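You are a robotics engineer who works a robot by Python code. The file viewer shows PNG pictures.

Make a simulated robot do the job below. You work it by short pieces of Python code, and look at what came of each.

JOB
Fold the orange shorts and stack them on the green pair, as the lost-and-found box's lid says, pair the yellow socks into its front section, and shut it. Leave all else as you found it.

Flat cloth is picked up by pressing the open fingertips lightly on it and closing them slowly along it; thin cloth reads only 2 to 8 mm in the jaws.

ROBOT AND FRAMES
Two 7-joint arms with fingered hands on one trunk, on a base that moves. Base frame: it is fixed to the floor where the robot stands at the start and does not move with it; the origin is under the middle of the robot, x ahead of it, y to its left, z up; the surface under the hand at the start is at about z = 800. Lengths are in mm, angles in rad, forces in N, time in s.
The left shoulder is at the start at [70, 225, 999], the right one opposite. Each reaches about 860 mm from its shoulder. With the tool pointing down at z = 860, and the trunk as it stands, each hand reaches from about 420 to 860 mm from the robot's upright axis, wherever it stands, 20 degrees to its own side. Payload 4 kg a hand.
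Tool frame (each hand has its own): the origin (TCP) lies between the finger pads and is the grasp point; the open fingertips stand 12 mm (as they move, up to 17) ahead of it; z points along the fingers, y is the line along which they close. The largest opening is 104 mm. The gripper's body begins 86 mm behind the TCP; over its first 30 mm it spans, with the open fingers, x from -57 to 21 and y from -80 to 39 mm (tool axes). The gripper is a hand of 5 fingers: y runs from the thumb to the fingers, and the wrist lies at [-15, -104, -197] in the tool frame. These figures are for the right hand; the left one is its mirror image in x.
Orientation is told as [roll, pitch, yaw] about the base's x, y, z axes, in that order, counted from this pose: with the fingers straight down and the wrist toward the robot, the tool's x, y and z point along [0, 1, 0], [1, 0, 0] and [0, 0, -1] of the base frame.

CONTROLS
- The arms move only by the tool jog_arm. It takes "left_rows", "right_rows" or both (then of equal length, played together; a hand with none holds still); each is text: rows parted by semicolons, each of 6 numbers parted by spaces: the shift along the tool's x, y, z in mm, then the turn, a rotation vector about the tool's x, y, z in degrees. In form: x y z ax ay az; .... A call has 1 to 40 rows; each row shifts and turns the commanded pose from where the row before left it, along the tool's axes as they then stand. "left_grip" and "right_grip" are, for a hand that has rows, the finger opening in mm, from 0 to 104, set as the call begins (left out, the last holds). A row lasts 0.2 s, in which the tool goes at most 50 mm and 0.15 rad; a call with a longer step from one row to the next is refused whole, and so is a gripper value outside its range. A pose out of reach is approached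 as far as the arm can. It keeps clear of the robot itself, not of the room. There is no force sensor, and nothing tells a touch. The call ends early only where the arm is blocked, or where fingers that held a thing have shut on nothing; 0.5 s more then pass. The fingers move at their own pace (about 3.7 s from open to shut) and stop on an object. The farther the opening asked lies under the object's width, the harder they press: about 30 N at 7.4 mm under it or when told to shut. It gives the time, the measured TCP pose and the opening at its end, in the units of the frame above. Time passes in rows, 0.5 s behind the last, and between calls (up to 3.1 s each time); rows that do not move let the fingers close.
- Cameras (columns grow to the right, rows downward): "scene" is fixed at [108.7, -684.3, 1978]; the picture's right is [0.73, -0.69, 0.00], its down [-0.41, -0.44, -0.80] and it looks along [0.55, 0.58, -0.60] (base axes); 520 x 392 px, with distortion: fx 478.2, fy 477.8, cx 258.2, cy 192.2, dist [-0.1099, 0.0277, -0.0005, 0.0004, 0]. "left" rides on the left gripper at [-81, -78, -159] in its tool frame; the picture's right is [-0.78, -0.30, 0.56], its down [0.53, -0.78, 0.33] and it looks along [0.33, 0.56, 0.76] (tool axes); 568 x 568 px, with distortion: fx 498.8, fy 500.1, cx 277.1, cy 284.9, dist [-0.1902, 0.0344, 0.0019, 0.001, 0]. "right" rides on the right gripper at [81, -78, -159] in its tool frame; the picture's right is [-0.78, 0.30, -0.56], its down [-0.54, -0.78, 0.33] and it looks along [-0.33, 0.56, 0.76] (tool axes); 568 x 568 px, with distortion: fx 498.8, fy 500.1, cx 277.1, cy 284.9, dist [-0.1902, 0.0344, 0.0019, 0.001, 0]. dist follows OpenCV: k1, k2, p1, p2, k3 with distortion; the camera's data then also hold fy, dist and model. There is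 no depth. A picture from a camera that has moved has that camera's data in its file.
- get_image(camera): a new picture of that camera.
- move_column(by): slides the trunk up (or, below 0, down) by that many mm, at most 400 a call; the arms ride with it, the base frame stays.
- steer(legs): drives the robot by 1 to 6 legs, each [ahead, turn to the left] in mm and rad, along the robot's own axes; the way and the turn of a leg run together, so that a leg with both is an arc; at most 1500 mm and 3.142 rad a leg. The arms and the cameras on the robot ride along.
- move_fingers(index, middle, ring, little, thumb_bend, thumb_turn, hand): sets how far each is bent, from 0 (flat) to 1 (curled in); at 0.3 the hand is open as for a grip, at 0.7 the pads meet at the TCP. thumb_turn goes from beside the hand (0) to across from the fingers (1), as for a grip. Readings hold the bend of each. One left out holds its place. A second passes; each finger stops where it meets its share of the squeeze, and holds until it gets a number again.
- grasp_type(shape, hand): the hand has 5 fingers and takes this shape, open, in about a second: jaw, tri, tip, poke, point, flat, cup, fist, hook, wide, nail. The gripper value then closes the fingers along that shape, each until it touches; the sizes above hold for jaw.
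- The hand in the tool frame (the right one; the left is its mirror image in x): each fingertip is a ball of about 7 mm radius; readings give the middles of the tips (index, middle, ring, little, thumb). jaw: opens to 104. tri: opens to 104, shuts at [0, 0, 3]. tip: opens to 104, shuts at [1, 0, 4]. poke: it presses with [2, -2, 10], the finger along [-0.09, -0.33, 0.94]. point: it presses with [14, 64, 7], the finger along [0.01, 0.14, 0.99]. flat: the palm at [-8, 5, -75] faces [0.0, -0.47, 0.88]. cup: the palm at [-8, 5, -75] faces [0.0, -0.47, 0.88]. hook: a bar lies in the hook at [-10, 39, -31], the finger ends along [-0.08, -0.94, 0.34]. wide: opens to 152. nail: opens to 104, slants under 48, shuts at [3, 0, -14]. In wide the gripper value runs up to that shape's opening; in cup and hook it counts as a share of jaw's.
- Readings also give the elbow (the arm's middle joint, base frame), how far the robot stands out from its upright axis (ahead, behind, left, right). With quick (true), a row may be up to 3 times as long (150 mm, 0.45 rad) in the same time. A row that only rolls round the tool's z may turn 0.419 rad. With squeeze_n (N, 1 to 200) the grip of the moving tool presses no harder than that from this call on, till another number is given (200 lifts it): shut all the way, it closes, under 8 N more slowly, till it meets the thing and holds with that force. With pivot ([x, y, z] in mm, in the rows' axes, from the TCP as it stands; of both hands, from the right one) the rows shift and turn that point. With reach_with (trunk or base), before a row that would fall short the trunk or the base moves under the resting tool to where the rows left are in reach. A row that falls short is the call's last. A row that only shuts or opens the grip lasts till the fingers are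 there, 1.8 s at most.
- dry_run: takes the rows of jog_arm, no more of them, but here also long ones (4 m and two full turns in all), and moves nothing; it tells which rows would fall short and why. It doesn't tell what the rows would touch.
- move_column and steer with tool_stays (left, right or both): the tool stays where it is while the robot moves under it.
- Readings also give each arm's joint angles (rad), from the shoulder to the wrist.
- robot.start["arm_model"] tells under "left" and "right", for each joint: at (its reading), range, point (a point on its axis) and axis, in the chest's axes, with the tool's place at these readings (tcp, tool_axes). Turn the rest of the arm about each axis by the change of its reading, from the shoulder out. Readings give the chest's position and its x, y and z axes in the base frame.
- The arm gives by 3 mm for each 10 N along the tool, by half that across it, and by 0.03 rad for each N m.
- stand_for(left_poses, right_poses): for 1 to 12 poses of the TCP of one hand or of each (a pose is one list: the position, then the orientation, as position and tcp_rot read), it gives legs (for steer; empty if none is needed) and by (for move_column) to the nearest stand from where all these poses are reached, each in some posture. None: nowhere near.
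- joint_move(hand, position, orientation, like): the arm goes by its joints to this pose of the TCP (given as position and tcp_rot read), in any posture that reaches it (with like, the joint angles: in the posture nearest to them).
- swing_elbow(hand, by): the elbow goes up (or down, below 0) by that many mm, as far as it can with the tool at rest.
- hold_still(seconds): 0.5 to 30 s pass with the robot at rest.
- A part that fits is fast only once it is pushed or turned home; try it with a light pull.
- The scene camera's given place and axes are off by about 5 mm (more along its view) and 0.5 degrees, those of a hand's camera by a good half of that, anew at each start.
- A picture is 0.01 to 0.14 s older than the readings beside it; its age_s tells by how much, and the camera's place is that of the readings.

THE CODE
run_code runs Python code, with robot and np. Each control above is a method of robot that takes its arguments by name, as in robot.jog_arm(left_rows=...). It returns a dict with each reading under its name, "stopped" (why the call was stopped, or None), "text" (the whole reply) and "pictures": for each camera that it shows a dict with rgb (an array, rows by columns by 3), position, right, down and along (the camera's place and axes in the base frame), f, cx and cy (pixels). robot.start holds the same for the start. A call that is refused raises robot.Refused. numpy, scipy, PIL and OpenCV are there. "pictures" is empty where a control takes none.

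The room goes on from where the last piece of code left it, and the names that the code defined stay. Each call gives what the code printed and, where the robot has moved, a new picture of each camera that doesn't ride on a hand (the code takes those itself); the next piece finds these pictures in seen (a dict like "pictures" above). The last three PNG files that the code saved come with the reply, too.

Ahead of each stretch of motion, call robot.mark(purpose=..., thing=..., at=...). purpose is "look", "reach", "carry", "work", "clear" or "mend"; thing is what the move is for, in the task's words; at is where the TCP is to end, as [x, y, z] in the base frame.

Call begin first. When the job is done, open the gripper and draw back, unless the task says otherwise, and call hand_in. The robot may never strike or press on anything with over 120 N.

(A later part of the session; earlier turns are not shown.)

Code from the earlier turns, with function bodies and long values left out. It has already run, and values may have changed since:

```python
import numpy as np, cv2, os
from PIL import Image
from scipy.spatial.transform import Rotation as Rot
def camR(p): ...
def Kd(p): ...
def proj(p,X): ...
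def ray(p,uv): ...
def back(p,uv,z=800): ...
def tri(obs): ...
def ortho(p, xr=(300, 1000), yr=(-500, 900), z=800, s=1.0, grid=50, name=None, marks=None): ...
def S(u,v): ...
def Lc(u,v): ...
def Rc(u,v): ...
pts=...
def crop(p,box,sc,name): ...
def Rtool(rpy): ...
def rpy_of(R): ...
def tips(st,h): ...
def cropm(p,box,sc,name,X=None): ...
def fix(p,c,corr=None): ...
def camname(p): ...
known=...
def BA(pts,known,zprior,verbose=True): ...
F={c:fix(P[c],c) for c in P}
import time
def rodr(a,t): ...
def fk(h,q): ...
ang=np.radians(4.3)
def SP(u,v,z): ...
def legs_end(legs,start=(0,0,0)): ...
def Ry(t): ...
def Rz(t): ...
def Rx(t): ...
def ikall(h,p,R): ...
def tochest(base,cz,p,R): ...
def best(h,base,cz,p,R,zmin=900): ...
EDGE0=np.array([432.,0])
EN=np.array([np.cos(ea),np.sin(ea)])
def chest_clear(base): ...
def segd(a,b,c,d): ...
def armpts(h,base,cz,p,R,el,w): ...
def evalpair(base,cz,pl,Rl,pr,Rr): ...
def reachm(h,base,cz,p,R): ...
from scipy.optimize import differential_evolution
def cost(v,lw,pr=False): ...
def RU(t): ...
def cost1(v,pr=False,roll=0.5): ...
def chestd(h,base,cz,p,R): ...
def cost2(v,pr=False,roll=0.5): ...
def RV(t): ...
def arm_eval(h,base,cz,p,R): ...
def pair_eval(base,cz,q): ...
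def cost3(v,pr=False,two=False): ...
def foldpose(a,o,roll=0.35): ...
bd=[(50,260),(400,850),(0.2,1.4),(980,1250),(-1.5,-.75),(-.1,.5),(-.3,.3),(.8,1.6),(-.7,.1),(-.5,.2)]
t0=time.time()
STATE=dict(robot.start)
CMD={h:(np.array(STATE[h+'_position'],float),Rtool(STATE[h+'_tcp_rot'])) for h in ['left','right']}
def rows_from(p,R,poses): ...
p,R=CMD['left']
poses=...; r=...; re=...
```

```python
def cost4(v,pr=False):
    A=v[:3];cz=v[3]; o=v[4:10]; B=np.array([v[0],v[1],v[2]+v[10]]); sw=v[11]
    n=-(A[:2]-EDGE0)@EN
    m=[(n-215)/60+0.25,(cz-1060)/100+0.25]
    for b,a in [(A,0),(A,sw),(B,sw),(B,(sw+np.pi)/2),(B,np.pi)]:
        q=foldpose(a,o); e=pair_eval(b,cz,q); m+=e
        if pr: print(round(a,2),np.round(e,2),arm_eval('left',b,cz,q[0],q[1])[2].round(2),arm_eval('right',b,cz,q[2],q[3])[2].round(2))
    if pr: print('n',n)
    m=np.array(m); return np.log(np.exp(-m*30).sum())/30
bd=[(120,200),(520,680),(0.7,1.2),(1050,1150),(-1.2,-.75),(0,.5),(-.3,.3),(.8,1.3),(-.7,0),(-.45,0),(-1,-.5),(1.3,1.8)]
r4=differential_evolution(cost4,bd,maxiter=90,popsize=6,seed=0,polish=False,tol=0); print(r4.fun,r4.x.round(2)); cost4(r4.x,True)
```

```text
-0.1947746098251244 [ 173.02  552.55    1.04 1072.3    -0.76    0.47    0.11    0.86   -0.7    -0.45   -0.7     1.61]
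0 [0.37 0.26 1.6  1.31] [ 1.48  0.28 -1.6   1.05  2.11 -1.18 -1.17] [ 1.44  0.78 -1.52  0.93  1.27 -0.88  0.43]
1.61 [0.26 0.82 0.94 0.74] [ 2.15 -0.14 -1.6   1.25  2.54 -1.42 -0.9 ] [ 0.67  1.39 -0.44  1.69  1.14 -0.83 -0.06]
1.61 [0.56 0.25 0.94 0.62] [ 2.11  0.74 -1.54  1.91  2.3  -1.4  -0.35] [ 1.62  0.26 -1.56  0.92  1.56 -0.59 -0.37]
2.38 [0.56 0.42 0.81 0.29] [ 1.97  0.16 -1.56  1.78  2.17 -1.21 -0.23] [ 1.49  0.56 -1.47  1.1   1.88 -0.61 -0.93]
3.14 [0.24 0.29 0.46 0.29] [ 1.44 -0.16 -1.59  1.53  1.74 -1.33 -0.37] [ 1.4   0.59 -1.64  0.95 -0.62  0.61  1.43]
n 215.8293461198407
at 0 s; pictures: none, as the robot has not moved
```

```python
LOG=[]
def upd(r,sync=(),quiet=False):
    global STATE
    STATE={**STATE,**{k:v for k,v in r.items() if k!='pictures'}}; LOG.append(STATE)
    for h in sync: CMD[h]=meas(h)
    if r.get('stopped'): print('STOPPED:',r['stopped'])
    if not quiet: show()
    return r
def meas(h): return np.array(STATE[h+'_position'],float),Rtool(STATE[h+'_tcp_rot'])
def show():
    s=STATE
    print('t',s['time_s'],'base',s['robot x, y, heading'],'chest',s['chest position'],'out',s.get('stands out'))
    for h in ['left','right']:
        p,R=meas(h); print(' ',h,p,np.round(s[h+'_tcp_rot'],3),'gap',s[h+'_finger_gap'],'err',(p-CMD[h][0]).round(1),round(float(np.linalg.norm(Rot.from_matrix(R@CMD[h][1].T).as_rotvec())),3),'q',np.round(s[h+'_joint angles'],2))
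def pic(c):
    p=robot.get_image(camera=c)['pictures'][c]; p['cam']=c; return p
def G(p): return fix(p,p['cam'])
def save(p,name,sc=2):
    im=Image.fromarray(p['rgb']); im.resize((im.width*sc,im.height*sc),Image.BICUBIC).save(name)
BOTH=('left','right')
robot.mark(purpose='reach',thing='orange shorts',at=[900,975,900])
r=upd(robot.steer(legs=[[0,1.498],[586,-0.461]]),BOTH); print(r['text'])
r=upd(robot.move_column(by=75),BOTH)
P1={c:pic(c) for c in ['scene','left','right']}
save(P1['left'],'a.png');save(P1['right'],'b.png')
ortho(G(P1['scene']),xr=(300,1100),yr=(0,1250),name='c.png',s=1.1,z=803)
```

```text
t 7.4 base [161.7, 561.7, 1.062] chest [157.1, 558.7, 998.5] out [640.0, 270.0, 310.0, 390.0]
  left [ 300.  1020.5 1343. ] [0.    0.    1.066] gap 103.7 err [0. 0. 0.] 0.0 q [ 2.75  0.04 -2.04  0.52  2.2  -1.84  0.43]
  right [ 643.8  927.  1288.9] [0.    0.    1.065] gap 103.7 err [0. 0. 0.] 0.0 q [ 2.37  0.34 -1.22  0.62 -1.82  1.92 -2.88]
time_s: 7.4
left_position: [300.0, 1020.5, 1343.0]
left_tcp_rot: [0.0, 0.0, 1.066]
left_finger_gap: 103.7
left_shape: jaw
left_bend: [0.3, 0.3, 0.3, 0.3, 0.3, 0.97]
left_fingertips: [[-6.6, 57.8, 2.3], [11.4, 59.1, 3.8], [28.2, 60.1, 0.5], [43.1, 56.9, -18.9], [-0.9, -59.8, 2.1]]
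left_joint angles: [2.751, 0.045, -2.035, 0.518, 2.199, -1.836, 0.431]
left_elbow: [61.0, 844.0, 1301.0]
right_position: [643.8, 927.0, 1288.9]
right_tcp_rot: [0.0, 0.0, 1.065]
right_finger_gap: 103.7
right_shape: jaw
right_bend: [0.3, 0.3, 0.3, 0.3, 0.3, 0.97]
right_fingertips: [[6.5, 57.1, 2.6], [-11.0, 59.4, 4.2], [-28.4, 58.9, -0.2], [-43.3, 57.0, -18.9], [0.0, -59.0, 2.1]]
right_joint angles: [2.372, 0.344, -1.215, 0.621, -1.824, 1.925, -2.883]
right_elbow: [574.0, 654.0, 1231.0]
trunk travel left (down, up): [-494.0, 446.0]
robot x, y, heading: [161.7, 561.7, 1.062]
stands out: [640.0, 270.0, 310.0, 390.0]
chest position: [157.1, 558.7, 998.5]
chest axes: [[0.4841, 0.875, -0.0007], [-0.875, 0.4841, 0.0], [0.0004, 0.0006, 1.0]]
t 8.9 base [161.7, 561.6, 1.062] chest [157.1, 558.5, 1073.4] out [640.0, 270.0, 310.0, 390.0]
  left [ 300.2 1020.  1417.9] [0.002 0.    1.065] gap 103.7 err [0. 0. 0.] 0.0 q [ 2.75  0.05 -2.03  0.52  2.19 -1.84  0.43]
  right [ 644.2  926.3 1363.2] [0.    0.    1.065] gap 103.7 err [0. 0. 0.] 0.0 q [ 2.37  0.35 -1.23  0.63 -1.82  1.92 -2.88]
at 9 s; pictures: scene, a.png, b.png, c.png
```

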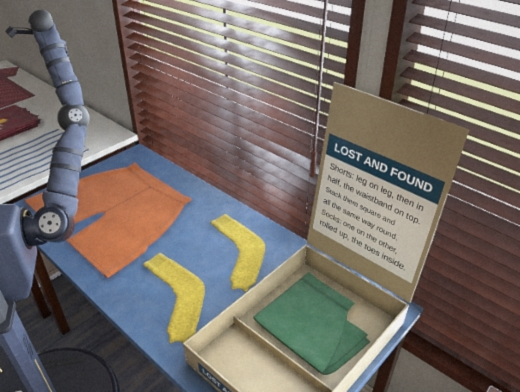

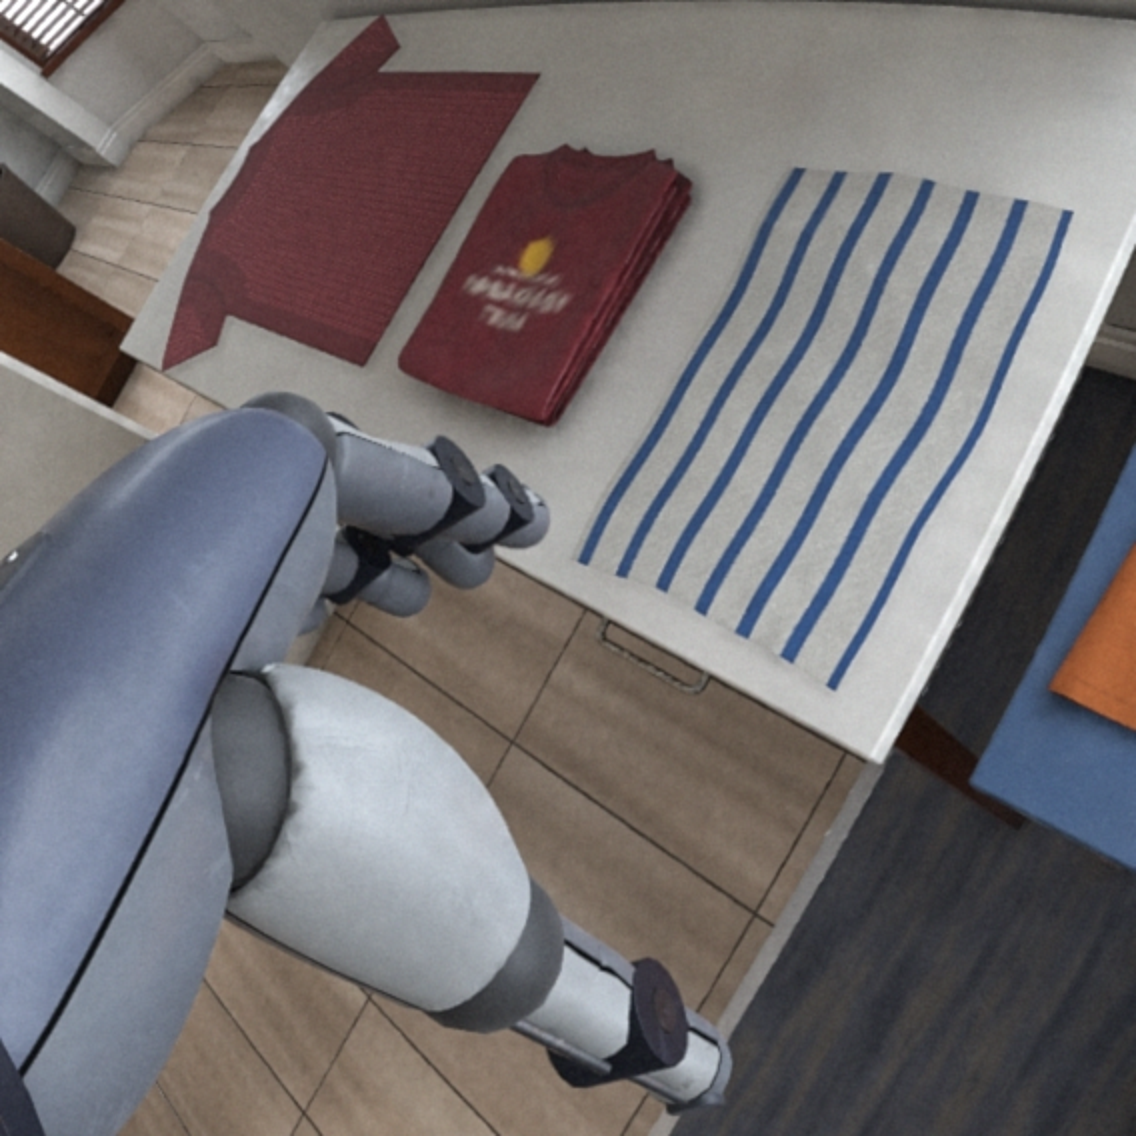

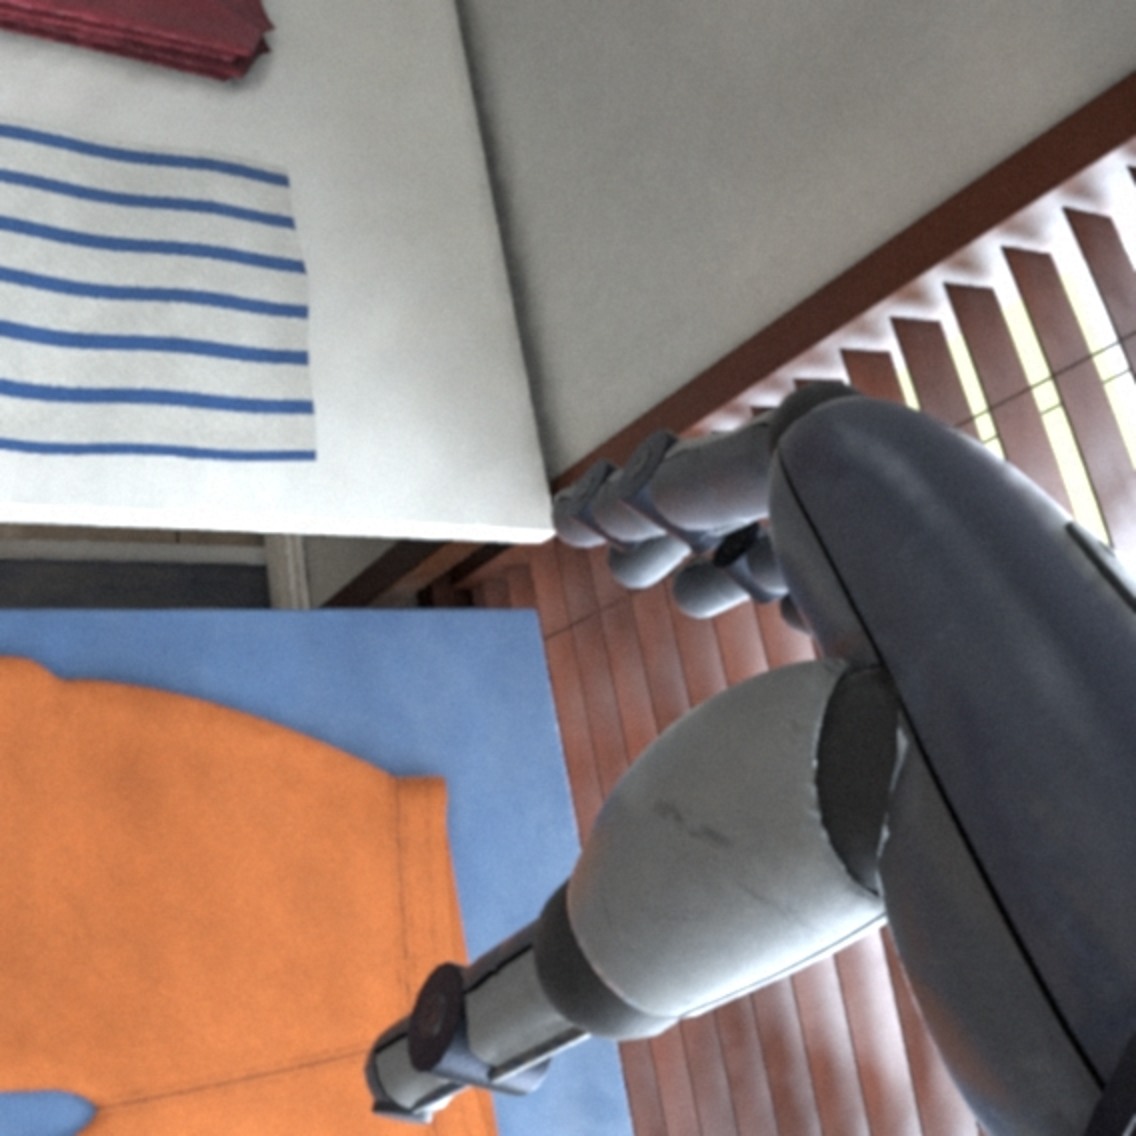

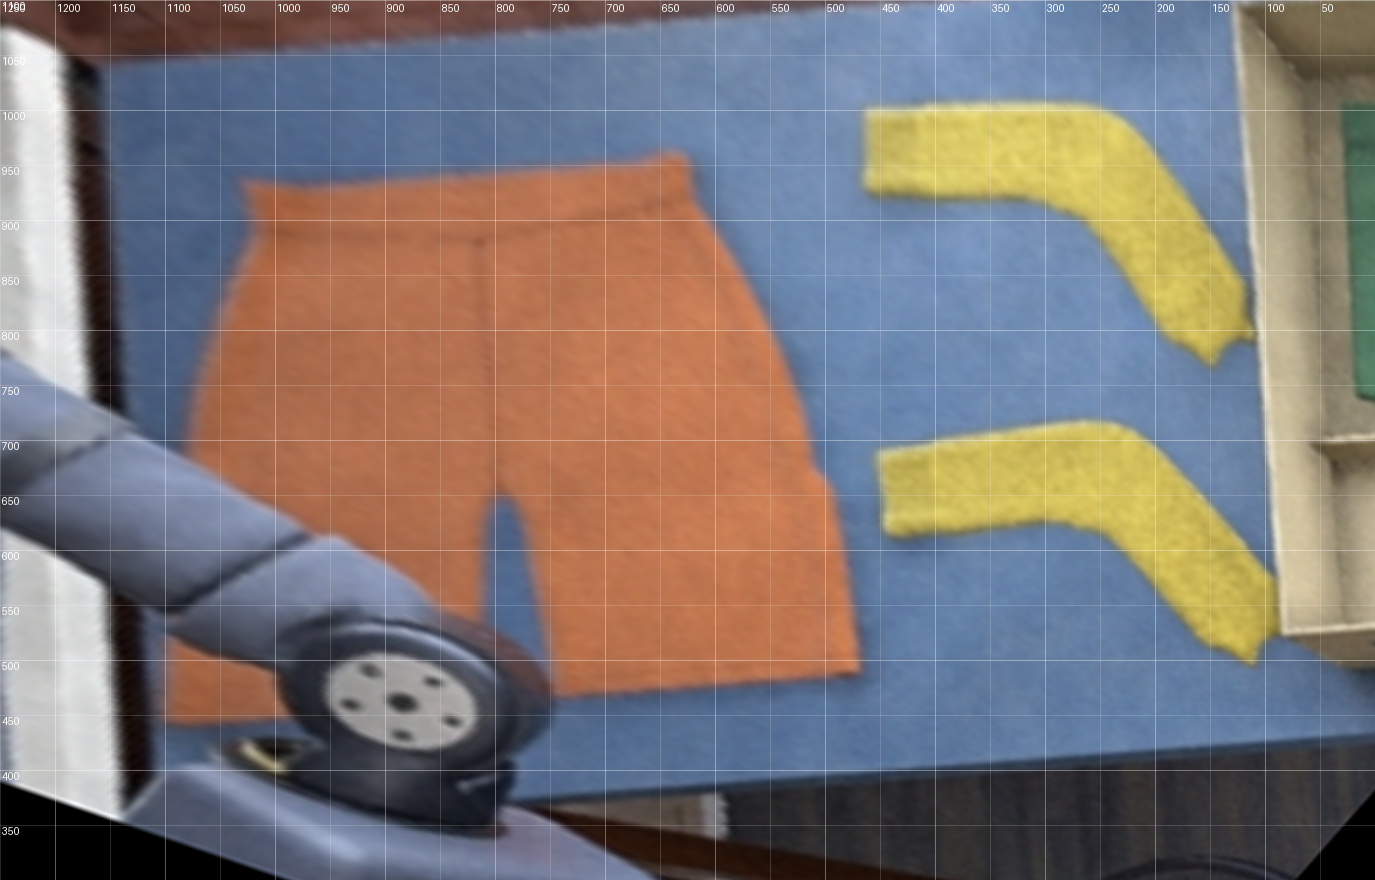

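```python
cropm(P1['scene'],(20,120,220,290),7,'a.png')
ortho(G(P1['right']),xr=(400,1100),yr=(700,1300),name='b.png',s=1.6,z=803)
ortho(G(P1['left']),xr=(300,700),yr=(950,1350),name='c.png',s=2,z=803)
print(tri([(G(P1['scene']),(137,135)),(G(P1['right']),(276,264))]))
```

```text
(array([1081.3, 1252.8,  791.6]), [1.2, 1.2])
at 9 s; pictures: a.png, b.png, c.png
```

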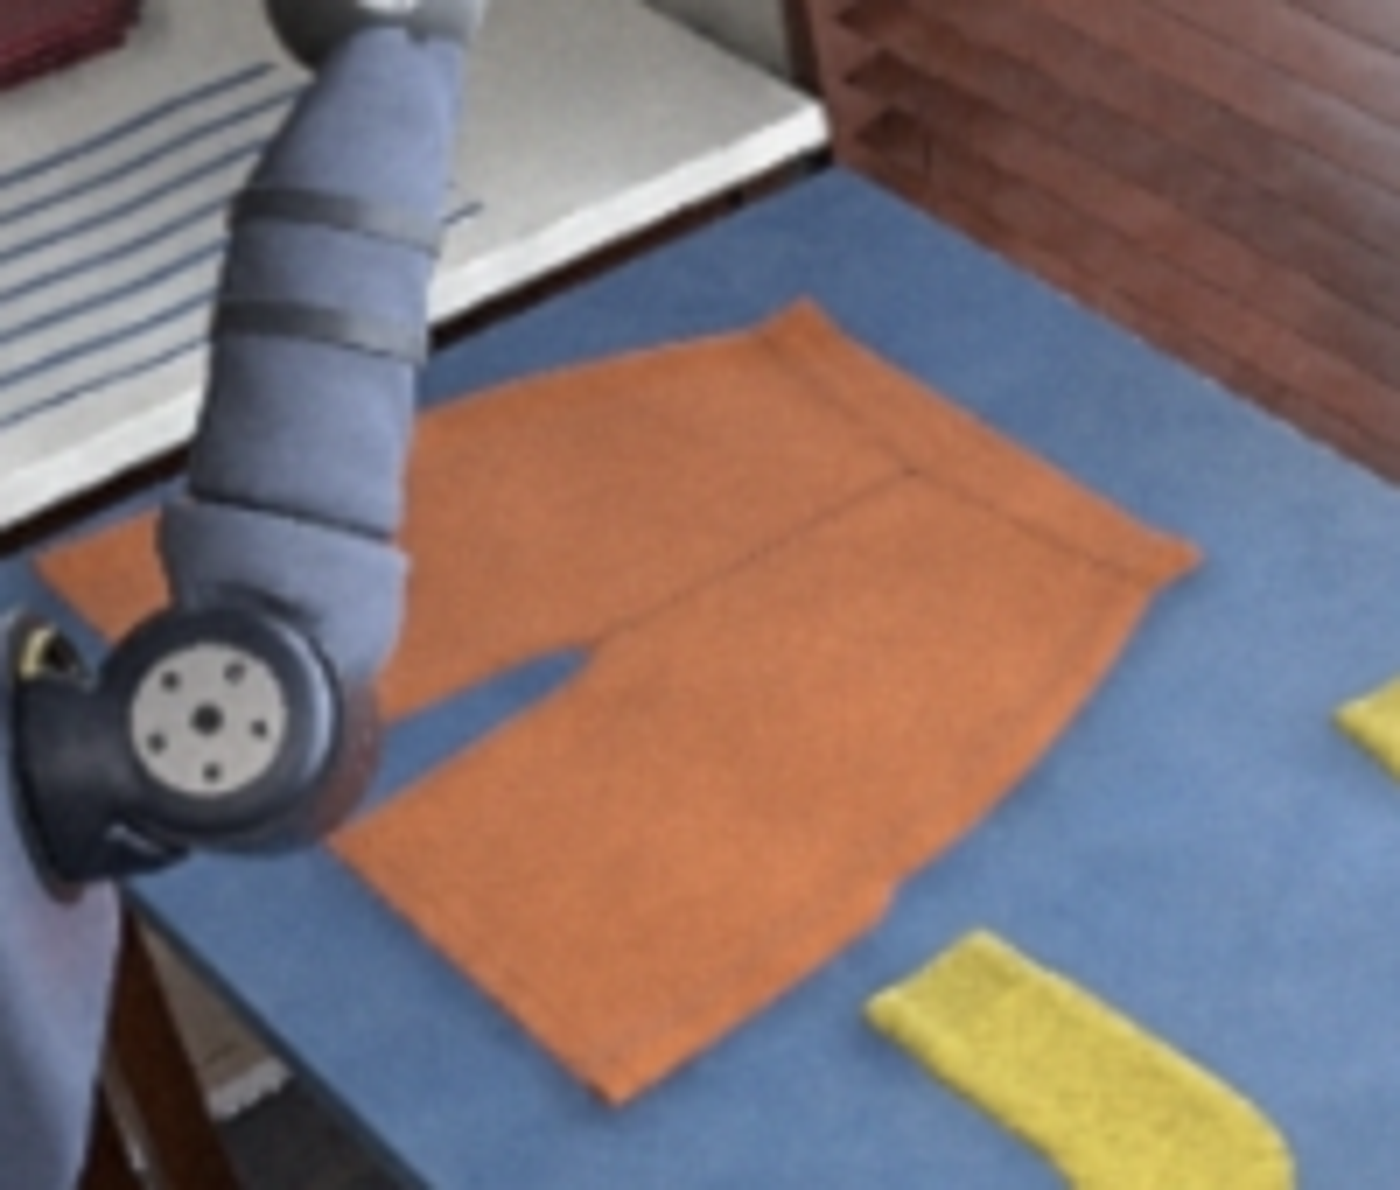

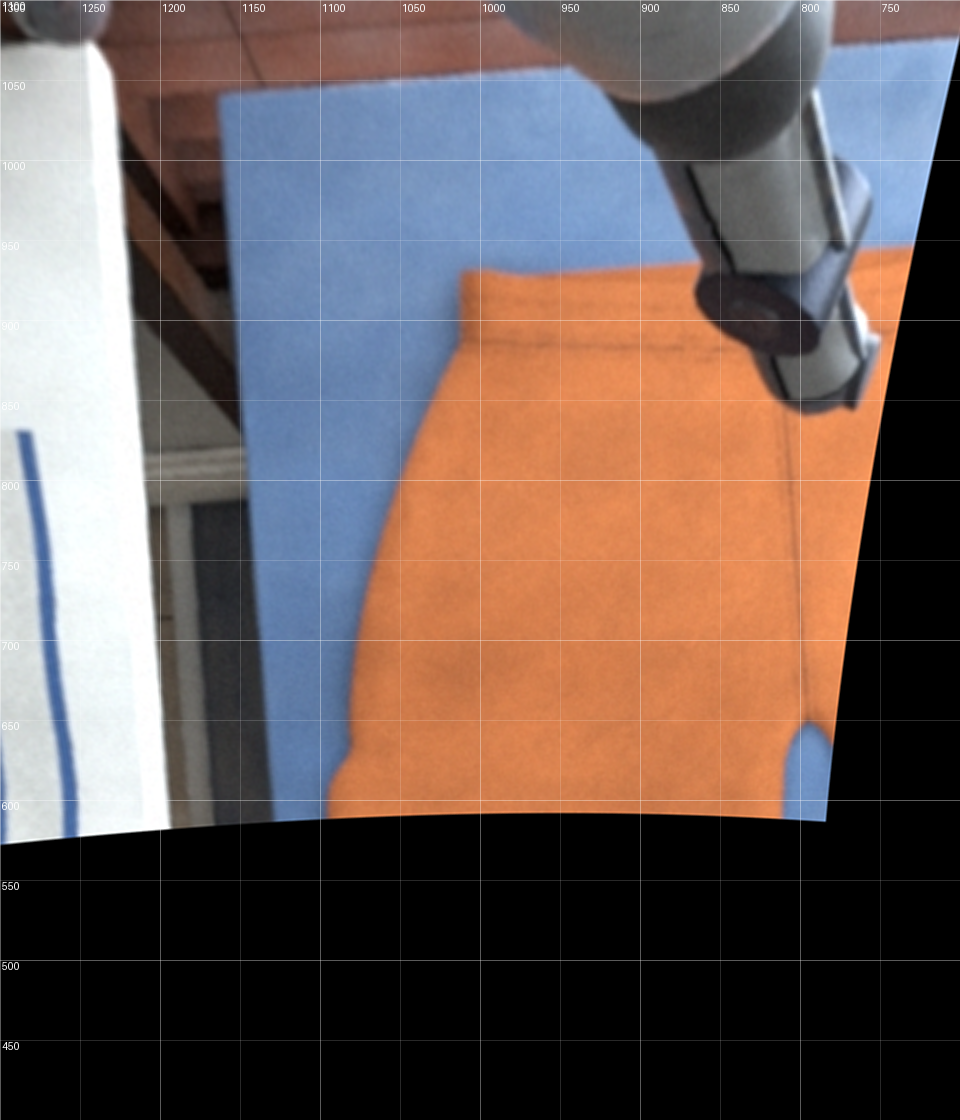

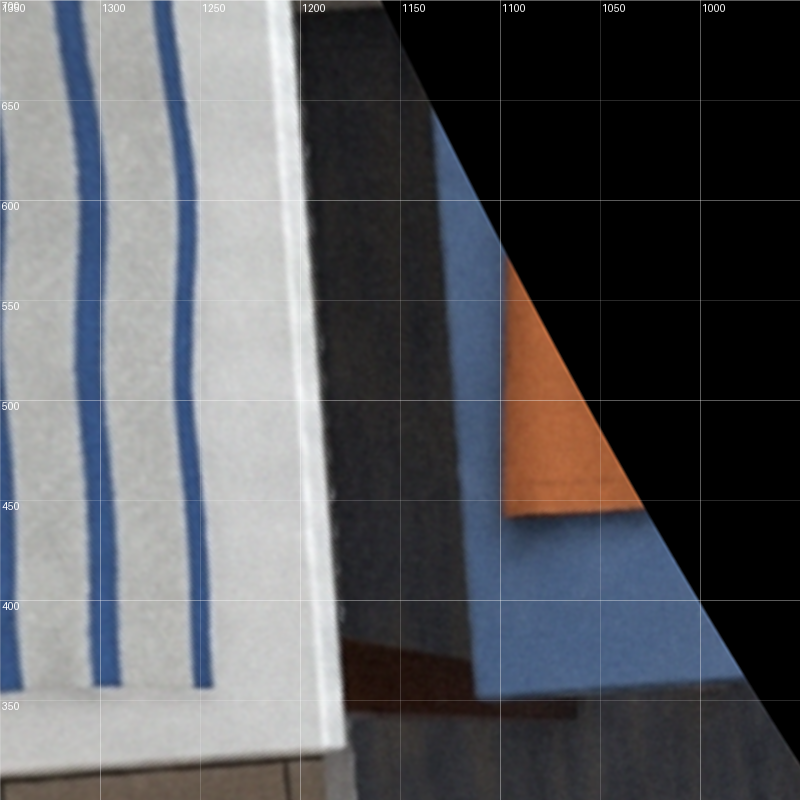

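```python
def o2(p,u,v,sc=2,off=(0,0)): return (p,((u+.5)/sc-.5+off[0],(v+.5)/sc-.5+off[1]))
s7=lambda u,v:o2(P1['scene'],u,v,7,(20,120))
pts['waistL']=[s7(806,296),o2(P1['right'],446,778)]
pts['tabFL']=[s7(837,163),o2(P1['right'],537,610)]
pts['hemL']=[s7(32,556),o2(P1['left'],1050,689)]
pts['crotch']=[s7(597,645),o2(P1['right'],98,1108),Lc(263,1020)]
zprior={'tabFL':(800,3),'toe':(805,4)}
CORR,XP=BA(pts,known,zprior)
for z in [803,810]:
    print(z,back(G(P1['scene']),[s7(1203,553)[1],s7(617,1106)[1],s7(330,843)[1],s7(912,468)[1]],z).round(1))
```

```text
cost 10.770024466819784 102
scene [-0.1 -3.3 -1.2] [-0.47  0.4   0.35]
left [ 2.1 -0.9  0.4] [ 0.13 -0.16 -0.01]
right [1.  0.3 4. ] [-0.1  -0.02  0.21]
g_nl [731.5   4.7 817.7] [[-0.0, 0.0], [-0.0, -0.0]]
g_fl [991.5  20.  818.6] [[0.4, 0.4], [0.2, -0.5]]
g_wr [1000.2 -168.8  815.5] [[0.2, -0.5], [0.0, 0.5], [0.2, 0.6]]
g_h1 [ 935.2 -269.3  812.4] [[-0.3, 0.5], [-0.0, -0.4], [-0.0, -0.6]]
g_h2 [ 922.9 -289.3  809.4] [[-0.2, 0.2], [-0.4, -0.3], [0.1, 0.1]]
rim_fl [1023.7   66.   890.1] [[0.4, -0.6], [0.7, 0.4], [-0.4, 0.1]]
rim_fr [1059.  -315.3  887.4] [[-0.1, 0.2], [0.1, -0.3]]
crotch [653.6 794.4 799.9] [[-0.4, 0.7], [0.7, 0.1], [-0.7, 0.2]]
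toe [495.4 110.  803.2] [[-0.6, -0.0], [0.1, -0.8]]
label_bl [1037.8   54.5  964.2] [[0.0, -0.0], [0.0, 0.0]]
label_br [1065.  -302.   964.2] [[0.1, -0.4], [-0.2, 0.5]]
rim_nl [493.2  23.9 891.2] [[0.1, -0.1], [0.0, 0.2]]
waistL [ 925.6 1009.1  816. ] [[0.1, -0.1], [-0.1, -0.0]]
tabFL [1042.6 1164.1  800.7] [[0.4, -0.1], [-0.5, -0.1]]
hemL [ 441.3 1094.1  808.6] [[0.0, -0.0], [-0.0, 0.0]]
803 [[959.8 628.5 803. ]
 [488.4 467.4 803. ]
 [467.  740.3 803. ]
 [880.9 816.6 803. ]]
810 [[954.7 620.7 810. ]
 [486.2 460.5 810. ]
 [464.9 731.9 810. ]
 [876.3 807.7 810. ]]
at 9 s; pictures: none, as the robot has not moved
```

```python
def base_now():
    c=STATE['chest position']; a=np.array(STATE['chest axes'])
    return np.array([c[0],c[1],np.arctan2(a[0,1],a[0,0])]),c[2]
def fkw(h,q):
    b,cz=base_now(); p,R,ps,_=fk(h,np.array(q)); Z=Rz(b[2]); o=np.array([b[0],b[1],cz])
    return Z@p+o,Z@R,ps@Z.T+o
def normal_best(h,p,R,base=None,cz=None):
    if base is None: base,cz=base_now()
    r=ikall(h,*tochest(base,cz,p,R))
    if r is None: return -1,None
    Q,mg,el,w=r; mg=np.where((Q[:,5]<0)&(el[:,2]+cz>900),mg,-9); i=np.argmax(mg); return round(mg[i],2),Q[i].round(2)
def slerp(R1,R2,t): return R1@Rot.from_rotvec(Rot.from_matrix(R1.T@R2).as_rotvec()*t).as_matrix()
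def line(a,b,step=35,rstep=0.11,ease=True,n=None):
    (p1,R1),(p2,R2)=a,b; p1=np.array(p1,float);p2=np.array(p2,float)
    d=np.linalg.norm(p2-p1); an=np.linalg.norm(Rot.from_matrix(R1.T@R2).as_rotvec())
    if n is None: n=max(1,int(np.ceil(max(d/step,an/rstep)*(1.25 if ease else 1))))
    t=np.arange(1,n+1)/n
    if ease: t=0.5*t+0.5*(t*t*(3-2*t))
    return [(p1+(p2-p1)*s,slerp(R1,R2,s)) for s in t]
def pad(L,n): return L+[L[-1]]*(n-len(L))
def jog(left=None,right=None,dry=False,quiet=False,**kw):
    a={}; n=max(len(left or []),len(right or []))
    for h,L in (('left',left),('right',right)):
        if L: a[h+'_rows']=rows_from(*CMD[h],pad(list(L),n))
    if dry:
        r=robot.dry_run(**a); print('\n'.join(l for l in r['text'].split('\n') if 'fingertips' not in l)); return r
    r=robot.jog_arm(**a,**kw)
    for h,L in (('left',left),('right',right)):
        if L: CMD[h]=(np.array(L[-1][0],float),L[-1][1])
    upd(r,quiet=quiet)
    extra=[l for l in r['text'].split('\n') if not re.match(r'(time_s|left_|right_|trunk travel|robot x|stands out|chest )',l)]
    if extra: print('EXTRA',extra)
    return r
yl=-0.78; yr=0.86
dl=np.array([np.cos(yl),np.sin(yl),0]); dr=np.array([np.cos(yr),np.sin(yr),0])
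GL=np.array([441,1094,0.])+44*dl; GR=np.array([926,1009,0.])-44*dr
preL=(GL+[0,0,900],Rtool([0,0,yl])); preR=(GR+[0,0,900],Rtool([0,0,yr]))
print(GL,GR,normal_best('left',*preL),normal_best('right',*preR))
qR=normal_best('right',*preR)[1]; q0=np.array(STATE['right_joint angles'])
for t in np.linspace(0,1,11): 
    p,R,ps=fkw('right',q0+(qR-q0)*t); print(p.round(),R[:,2].round(2),ps[5].round())
LL=line(CMD['left'],preL); print(len(LL)); jog(left=LL,dry=True);
```

```text
[ 472.28019567 1063.05570556    0.        ] [897.2927514  975.65492723   0.        ] (np.float64(0.58), array([ 1.61,  0.18, -1.56,  0.93,  2.17, -1.32, -1.15])) (np.float64(0.9), array([ 1.51,  0.82, -1.35,  0.94,  1.22, -1.07,  0.35]))
[ 644.  926. 1364.] [ 0. -0. -1.] [ 606.  828. 1561.]
[ 611. 1003. 1363.] [-0.36  0.28 -0.89] [ 641.  851. 1524.]
[ 583. 1053. 1390.] [-0.72  0.46 -0.53] [ 674.  871. 1483.]
[ 588. 1078. 1436.] [-0.86  0.51  0.03] [ 704.  887. 1440.]
[ 642. 1088. 1473.] [-0.65  0.49  0.58] [ 732.  899. 1394.]
[ 737. 1091. 1473.] [-0.13  0.45  0.88] [ 757.  908. 1346.]
[ 846. 1089. 1416.] [0.47 0.41 0.78] [ 779.  912. 1296.]
[ 935. 1080. 1303.] [0.88 0.36 0.31] [ 799.  912. 1246.]
[ 975. 1060. 1158.] [ 0.91  0.26 -0.32] [ 816.  907. 1196.]
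[ 960. 1024. 1014.] [ 0.56  0.13 -0.82] [ 830.  899. 1146.]
[898. 976. 900.] [ 0.01  0.   -1.  ] [ 841.  886. 1097.]
21
every row is in reach
at 9 s; pictures: scene
```

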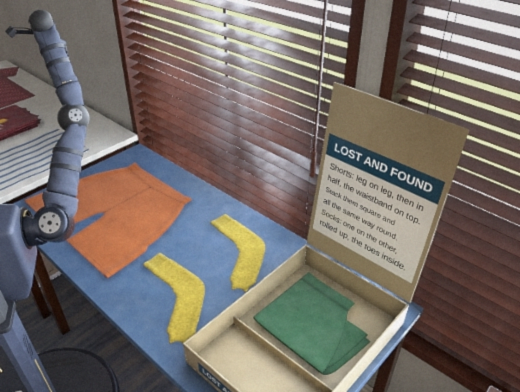

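```python
mid=(np.array([815,940,1040.]),Rtool([0,0,yr]))
qR=normal_best('right',*mid)[1]; print(qR)
for t in np.linspace(0,1,11): 
    p,R,ps=fkw('right',q0+(qR-q0)*t); print(p.round(),end=' ')
robot.mark(purpose='reach',thing='orange shorts',at=[897,976,900])
try:
    r=upd(robot.joint_move(hand='right',position=mid[0].tolist(),orientation=[0,0,yr],like=qR.tolist()),('right',))
except robot.Refused as e: print('refused',e)
```

```text
[ 2.01  0.94 -1.74  1.33  1.41 -1.27  0.6 ]
[ 644.  926. 1364.] [ 602.  993. 1383.] [ 559. 1031. 1429.] [ 545. 1040. 1491.] [ 579. 1035. 1546.] [ 658. 1031. 1565.] [ 758. 1034. 1528.] [ 844. 1037. 1432.] [ 885. 1028. 1297.] [ 873.  997. 1155.] [ 815.  941. 1042.] t 14.8 base [161.7, 561.6, 1.062] chest [156.9, 558.3, 1073.6] out [730.0, 270.0, 310.0, 550.0]
  left [ 299.8 1019.6 1418.4] [0.    0.    1.065] gap 103.7 err [-0.4 -0.4  0.5] 0.002 q [ 2.75  0.05 -2.03  0.52  2.19 -1.84  0.43]
  right [ 815.3  939.5 1039.9] [ 0.    -0.004  0.859] gap 103.8 err [0. 0. 0.] 0.0 q [ 1.95  0.95 -1.65  1.33  1.37 -1.31  0.6 ]
at 15 s; pictures: scene
```

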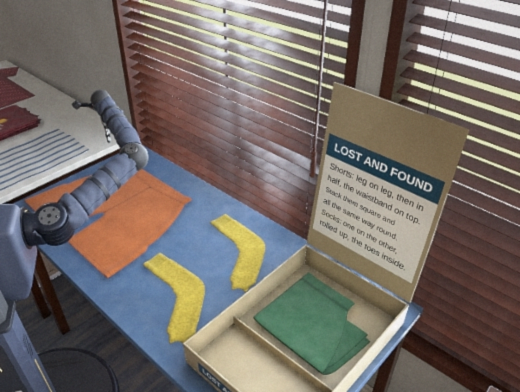

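```python
P2={'right':pic('right')}
CMD['right']=(mid[0],mid[1])
preL=(GL+[0,0,875],Rtool([0,0,yl])); preR=(GR+[0,0,875],Rtool([0,0,yr]))
LL=line(CMD['left'],preL,step=42,rstep=0.125); RR=line(CMD['right'],preR,n=len(LL))
robot.mark(purpose='reach',thing='orange shorts',at=preL[0].tolist())
jog(LL,RR,left_grip=56,right_grip=56)
print(STATE['left_fingertips'],STATE['right_fingertips'],STATE['left_bend'])
P3={c:pic(c) for c in ['left','right']}
save(P3['left'],'a.png');save(P3['right'],'b.png');save(P2['right'],'c.png')
```

```text
t 19.1 base [161.7, 561.6, 1.062] chest [156.6, 558.1, 1073.2] out [790.0, 270.0, 340.0, 520.0]
  left [ 472.2 1061.6  875.8] [ 0.002 -0.004 -0.778] gap 55.1 err [-0.1 -1.5  0.8] 0.005 q [ 1.61  0.18 -1.67  0.95  2.26 -1.24 -1.2 ]
  right [897.3 974.8 874.7] [ 0.    -0.002  0.859] gap 55.1 err [ 0.  -0.9 -0.3] 0.002 q [ 1.62  0.83 -1.69  0.94  1.4  -0.92  0.4 ]
EXTRA ["left joints allow a turn about the tool's z of: [0.524, -2.443]", "right joints allow a turn about the tool's z of: [1.222, -0.698]"]
[[-6.5, 35.2, 4.0], [11.1, 35.2, 3.5], [26.7, 36.0, -0.2], [43.3, 37.4, -11.9], [0.3, -34.8, 3.3]] [[6.3, 35.0, 3.5], [-10.9, 34.6, 3.8], [-26.9, 35.4, 0.3], [-42.9, 37.8, -11.7], [0.1, -35.2, 3.8]] [0.48, 0.49, 0.48, 0.49, 0.5, 1.0]
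at 19 s; pictures: scene, a.png, b.png, c.png
```

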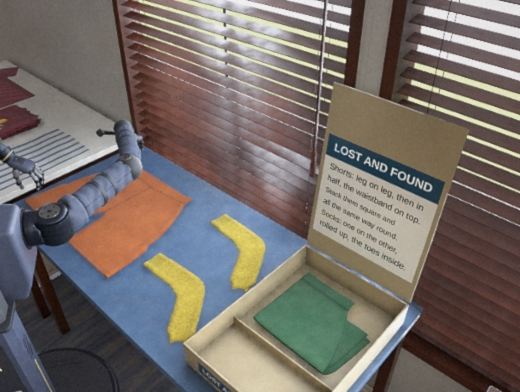

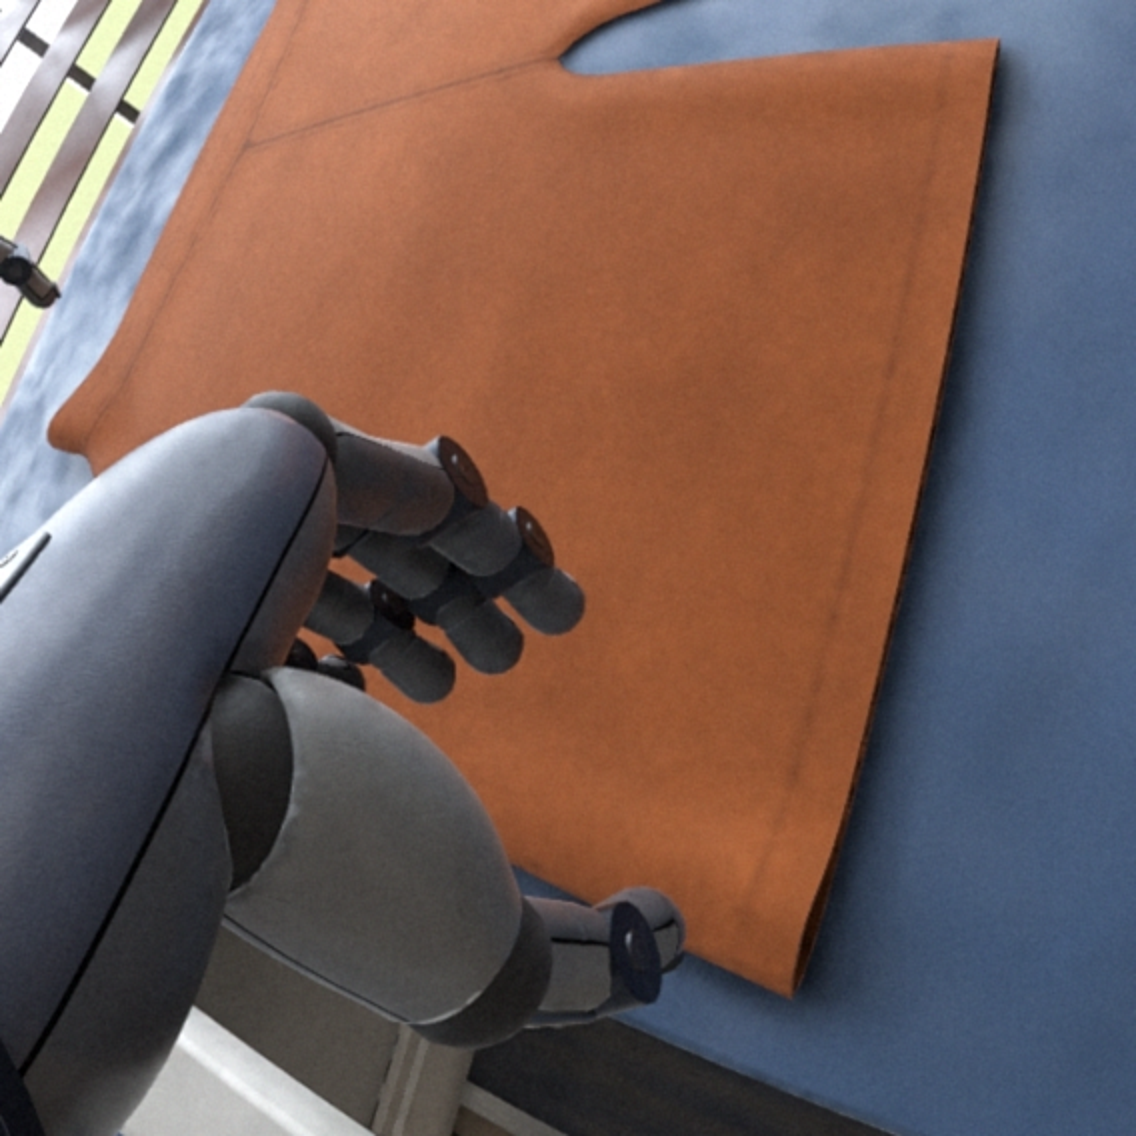

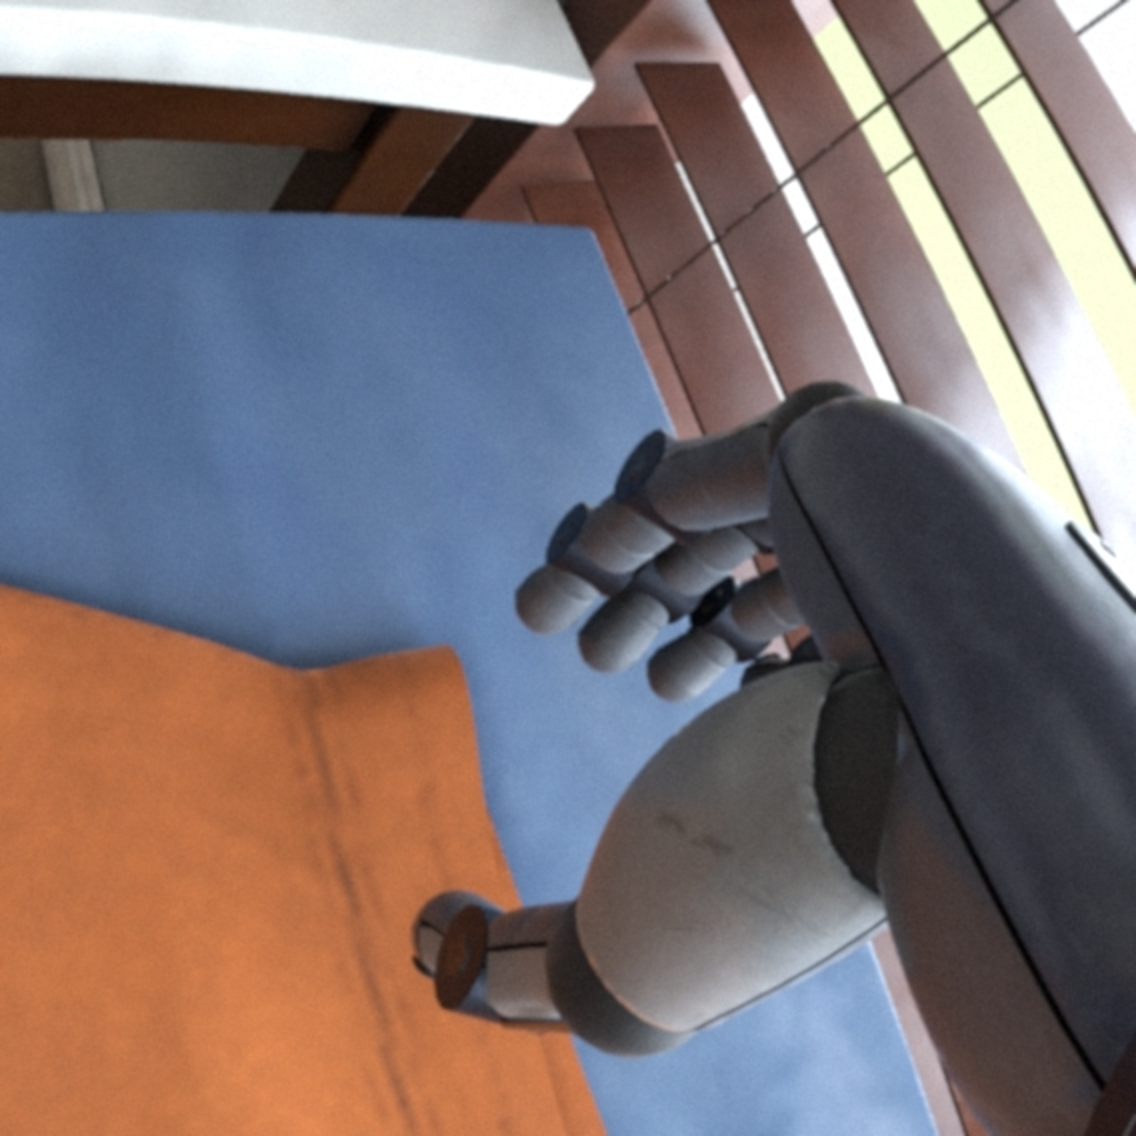

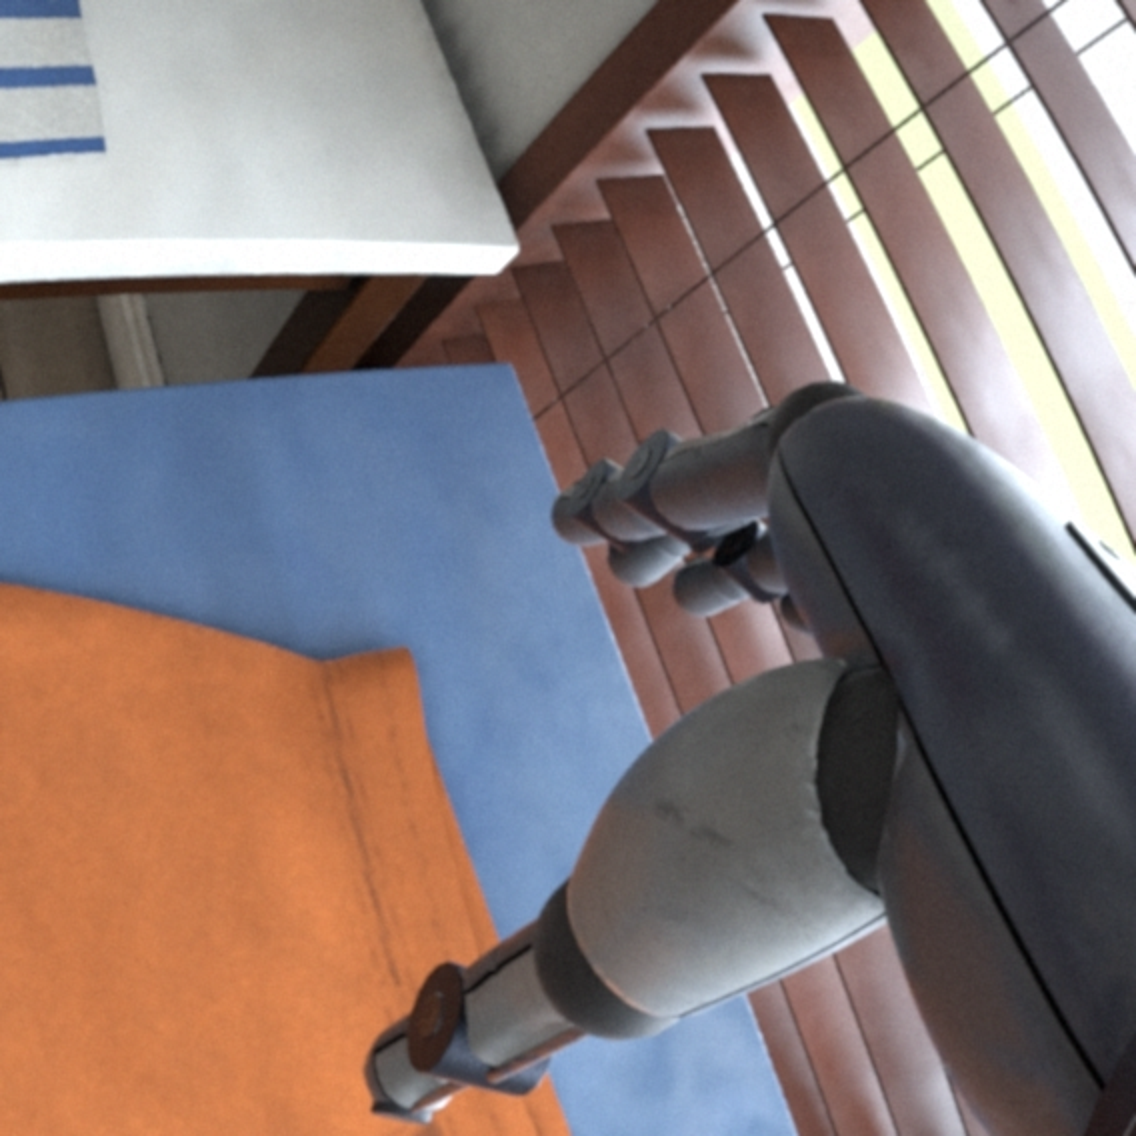

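```python
def gam(p,g=0.6):
    q=dict(p); q['rgb']=(255*(p['rgb']/255.)**g).astype(np.uint8); return q
cropm(gam(P3['left']),(330,380,470,520),8,'a.png')
pts['waistL']=[s7(806,296),o2(P1['right'],446,778),o2(P2['right'],411,649),o2(P3['right'],454,647)]
pts['tabFL']=[s7(837,163),o2(P1['right'],537,610),o2(P2['right'],512,364),o2(P3['right'],594,229)]
pts['hemL']=[s7(32,556),o2(P1['left'],1050,689),o2(P3['left'],793,997)]
pts['crotch']=[s7(597,645),o2(P1['right'],98,1108),Lc(263,1020),o2(P3['left'],559,59)]
pts['band']=[o2(P1['right'],396,777),o2(P2['right'],324,660),o2(P3['right'],308,669)]
pts['seam']=[s7(912,468),o2(P3['left'],246,148)]
zprior={'tabFL':(800,3),'toe':(805,4)}
CORR,XP=BA(pts,known,zprior)
ortho(G(P3['left']),xr=(400,1000),yr=(750,1150),name='b.png',s=1.8,z=807)
```

```text
cost 13.484937641605713 124
scene [ 0.5 -3.6 -0.6] [-0.45  0.45  0.45]
left [ 0.2 -0.8  2.2] [ 0.22 -0.19  0.06]
right [ 0.8 -0.4  4.3] [-0.16  0.09  0.21]
g_nl [733.6   6.9 814. ] [[0.0, -0.0], [0.0, 0.0]]
g_fl [993.5  22.7 816.3] [[0.3, 0.4], [0.2, -0.4]]
g_wr [1003.2 -166.7  812.3] [[0.2, -0.6], [0.1, 0.5], [0.2, 0.6]]
g_h1 [ 938.  -267.7  809.3] [[-0.2, 0.5], [0.1, -0.3], [0.0, -0.7]]
g_h2 [ 925.7 -287.8  806.4] [[-0.2, 0.2], [-0.3, -0.2], [0.1, -0.0]]
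rim_fl [1026.5   69.   887.2] [[0.4, -0.8], [0.6, 0.3], [-0.4, 0.3]]
rim_fr [1061.6 -313.8  885.2] [[-0.1, 0.2], [0.1, -0.3]]
crotch [652.7 795.8 798.3] [[-0.5, 0.7], [0.6, 0.0], [-0.2, 0.3], [-0.1, -0.1]]
toe [496.1 111.7 801.3] [[-0.7, -0.3], [0.4, -0.8]]
label_bl [1040.6   57.5  961.3] [[0.0, -0.1], [0.1, 0.1]]
label_br [1067.3 -300.4  962.5] [[0.1, -0.4], [-0.2, 0.5]]
rim_nl [494.5  25.9 887.5] [[0.2, -0.1], [0.0, 0.2]]
waistL [ 924.6 1011.2  813.1] [[0.1, 0.1], [-0.7, -0.0], [-0.2, -0.7], [0.3, 0.3]]
tabFL [1040.9 1164.4  800. ] [[0.4, -0.2], [-0.5, 0.6], [0.4, -0.2], [-0.3, -0.2]]
hemL [ 439.9 1096.9  804.5] [[-0.0, 0.2], [-0.4, 0.2], [-0.1, -0.1]]
band [ 895.4 1017.5  785.2] [[0.1, -0.3], [0.3, 0.2], [-0.2, 0.0]]
seam [878.3 815.  802.2] [[-0.0, 0.3], [-0.3, -0.0]]
at 19 s; pictures: a.png, b.png
```

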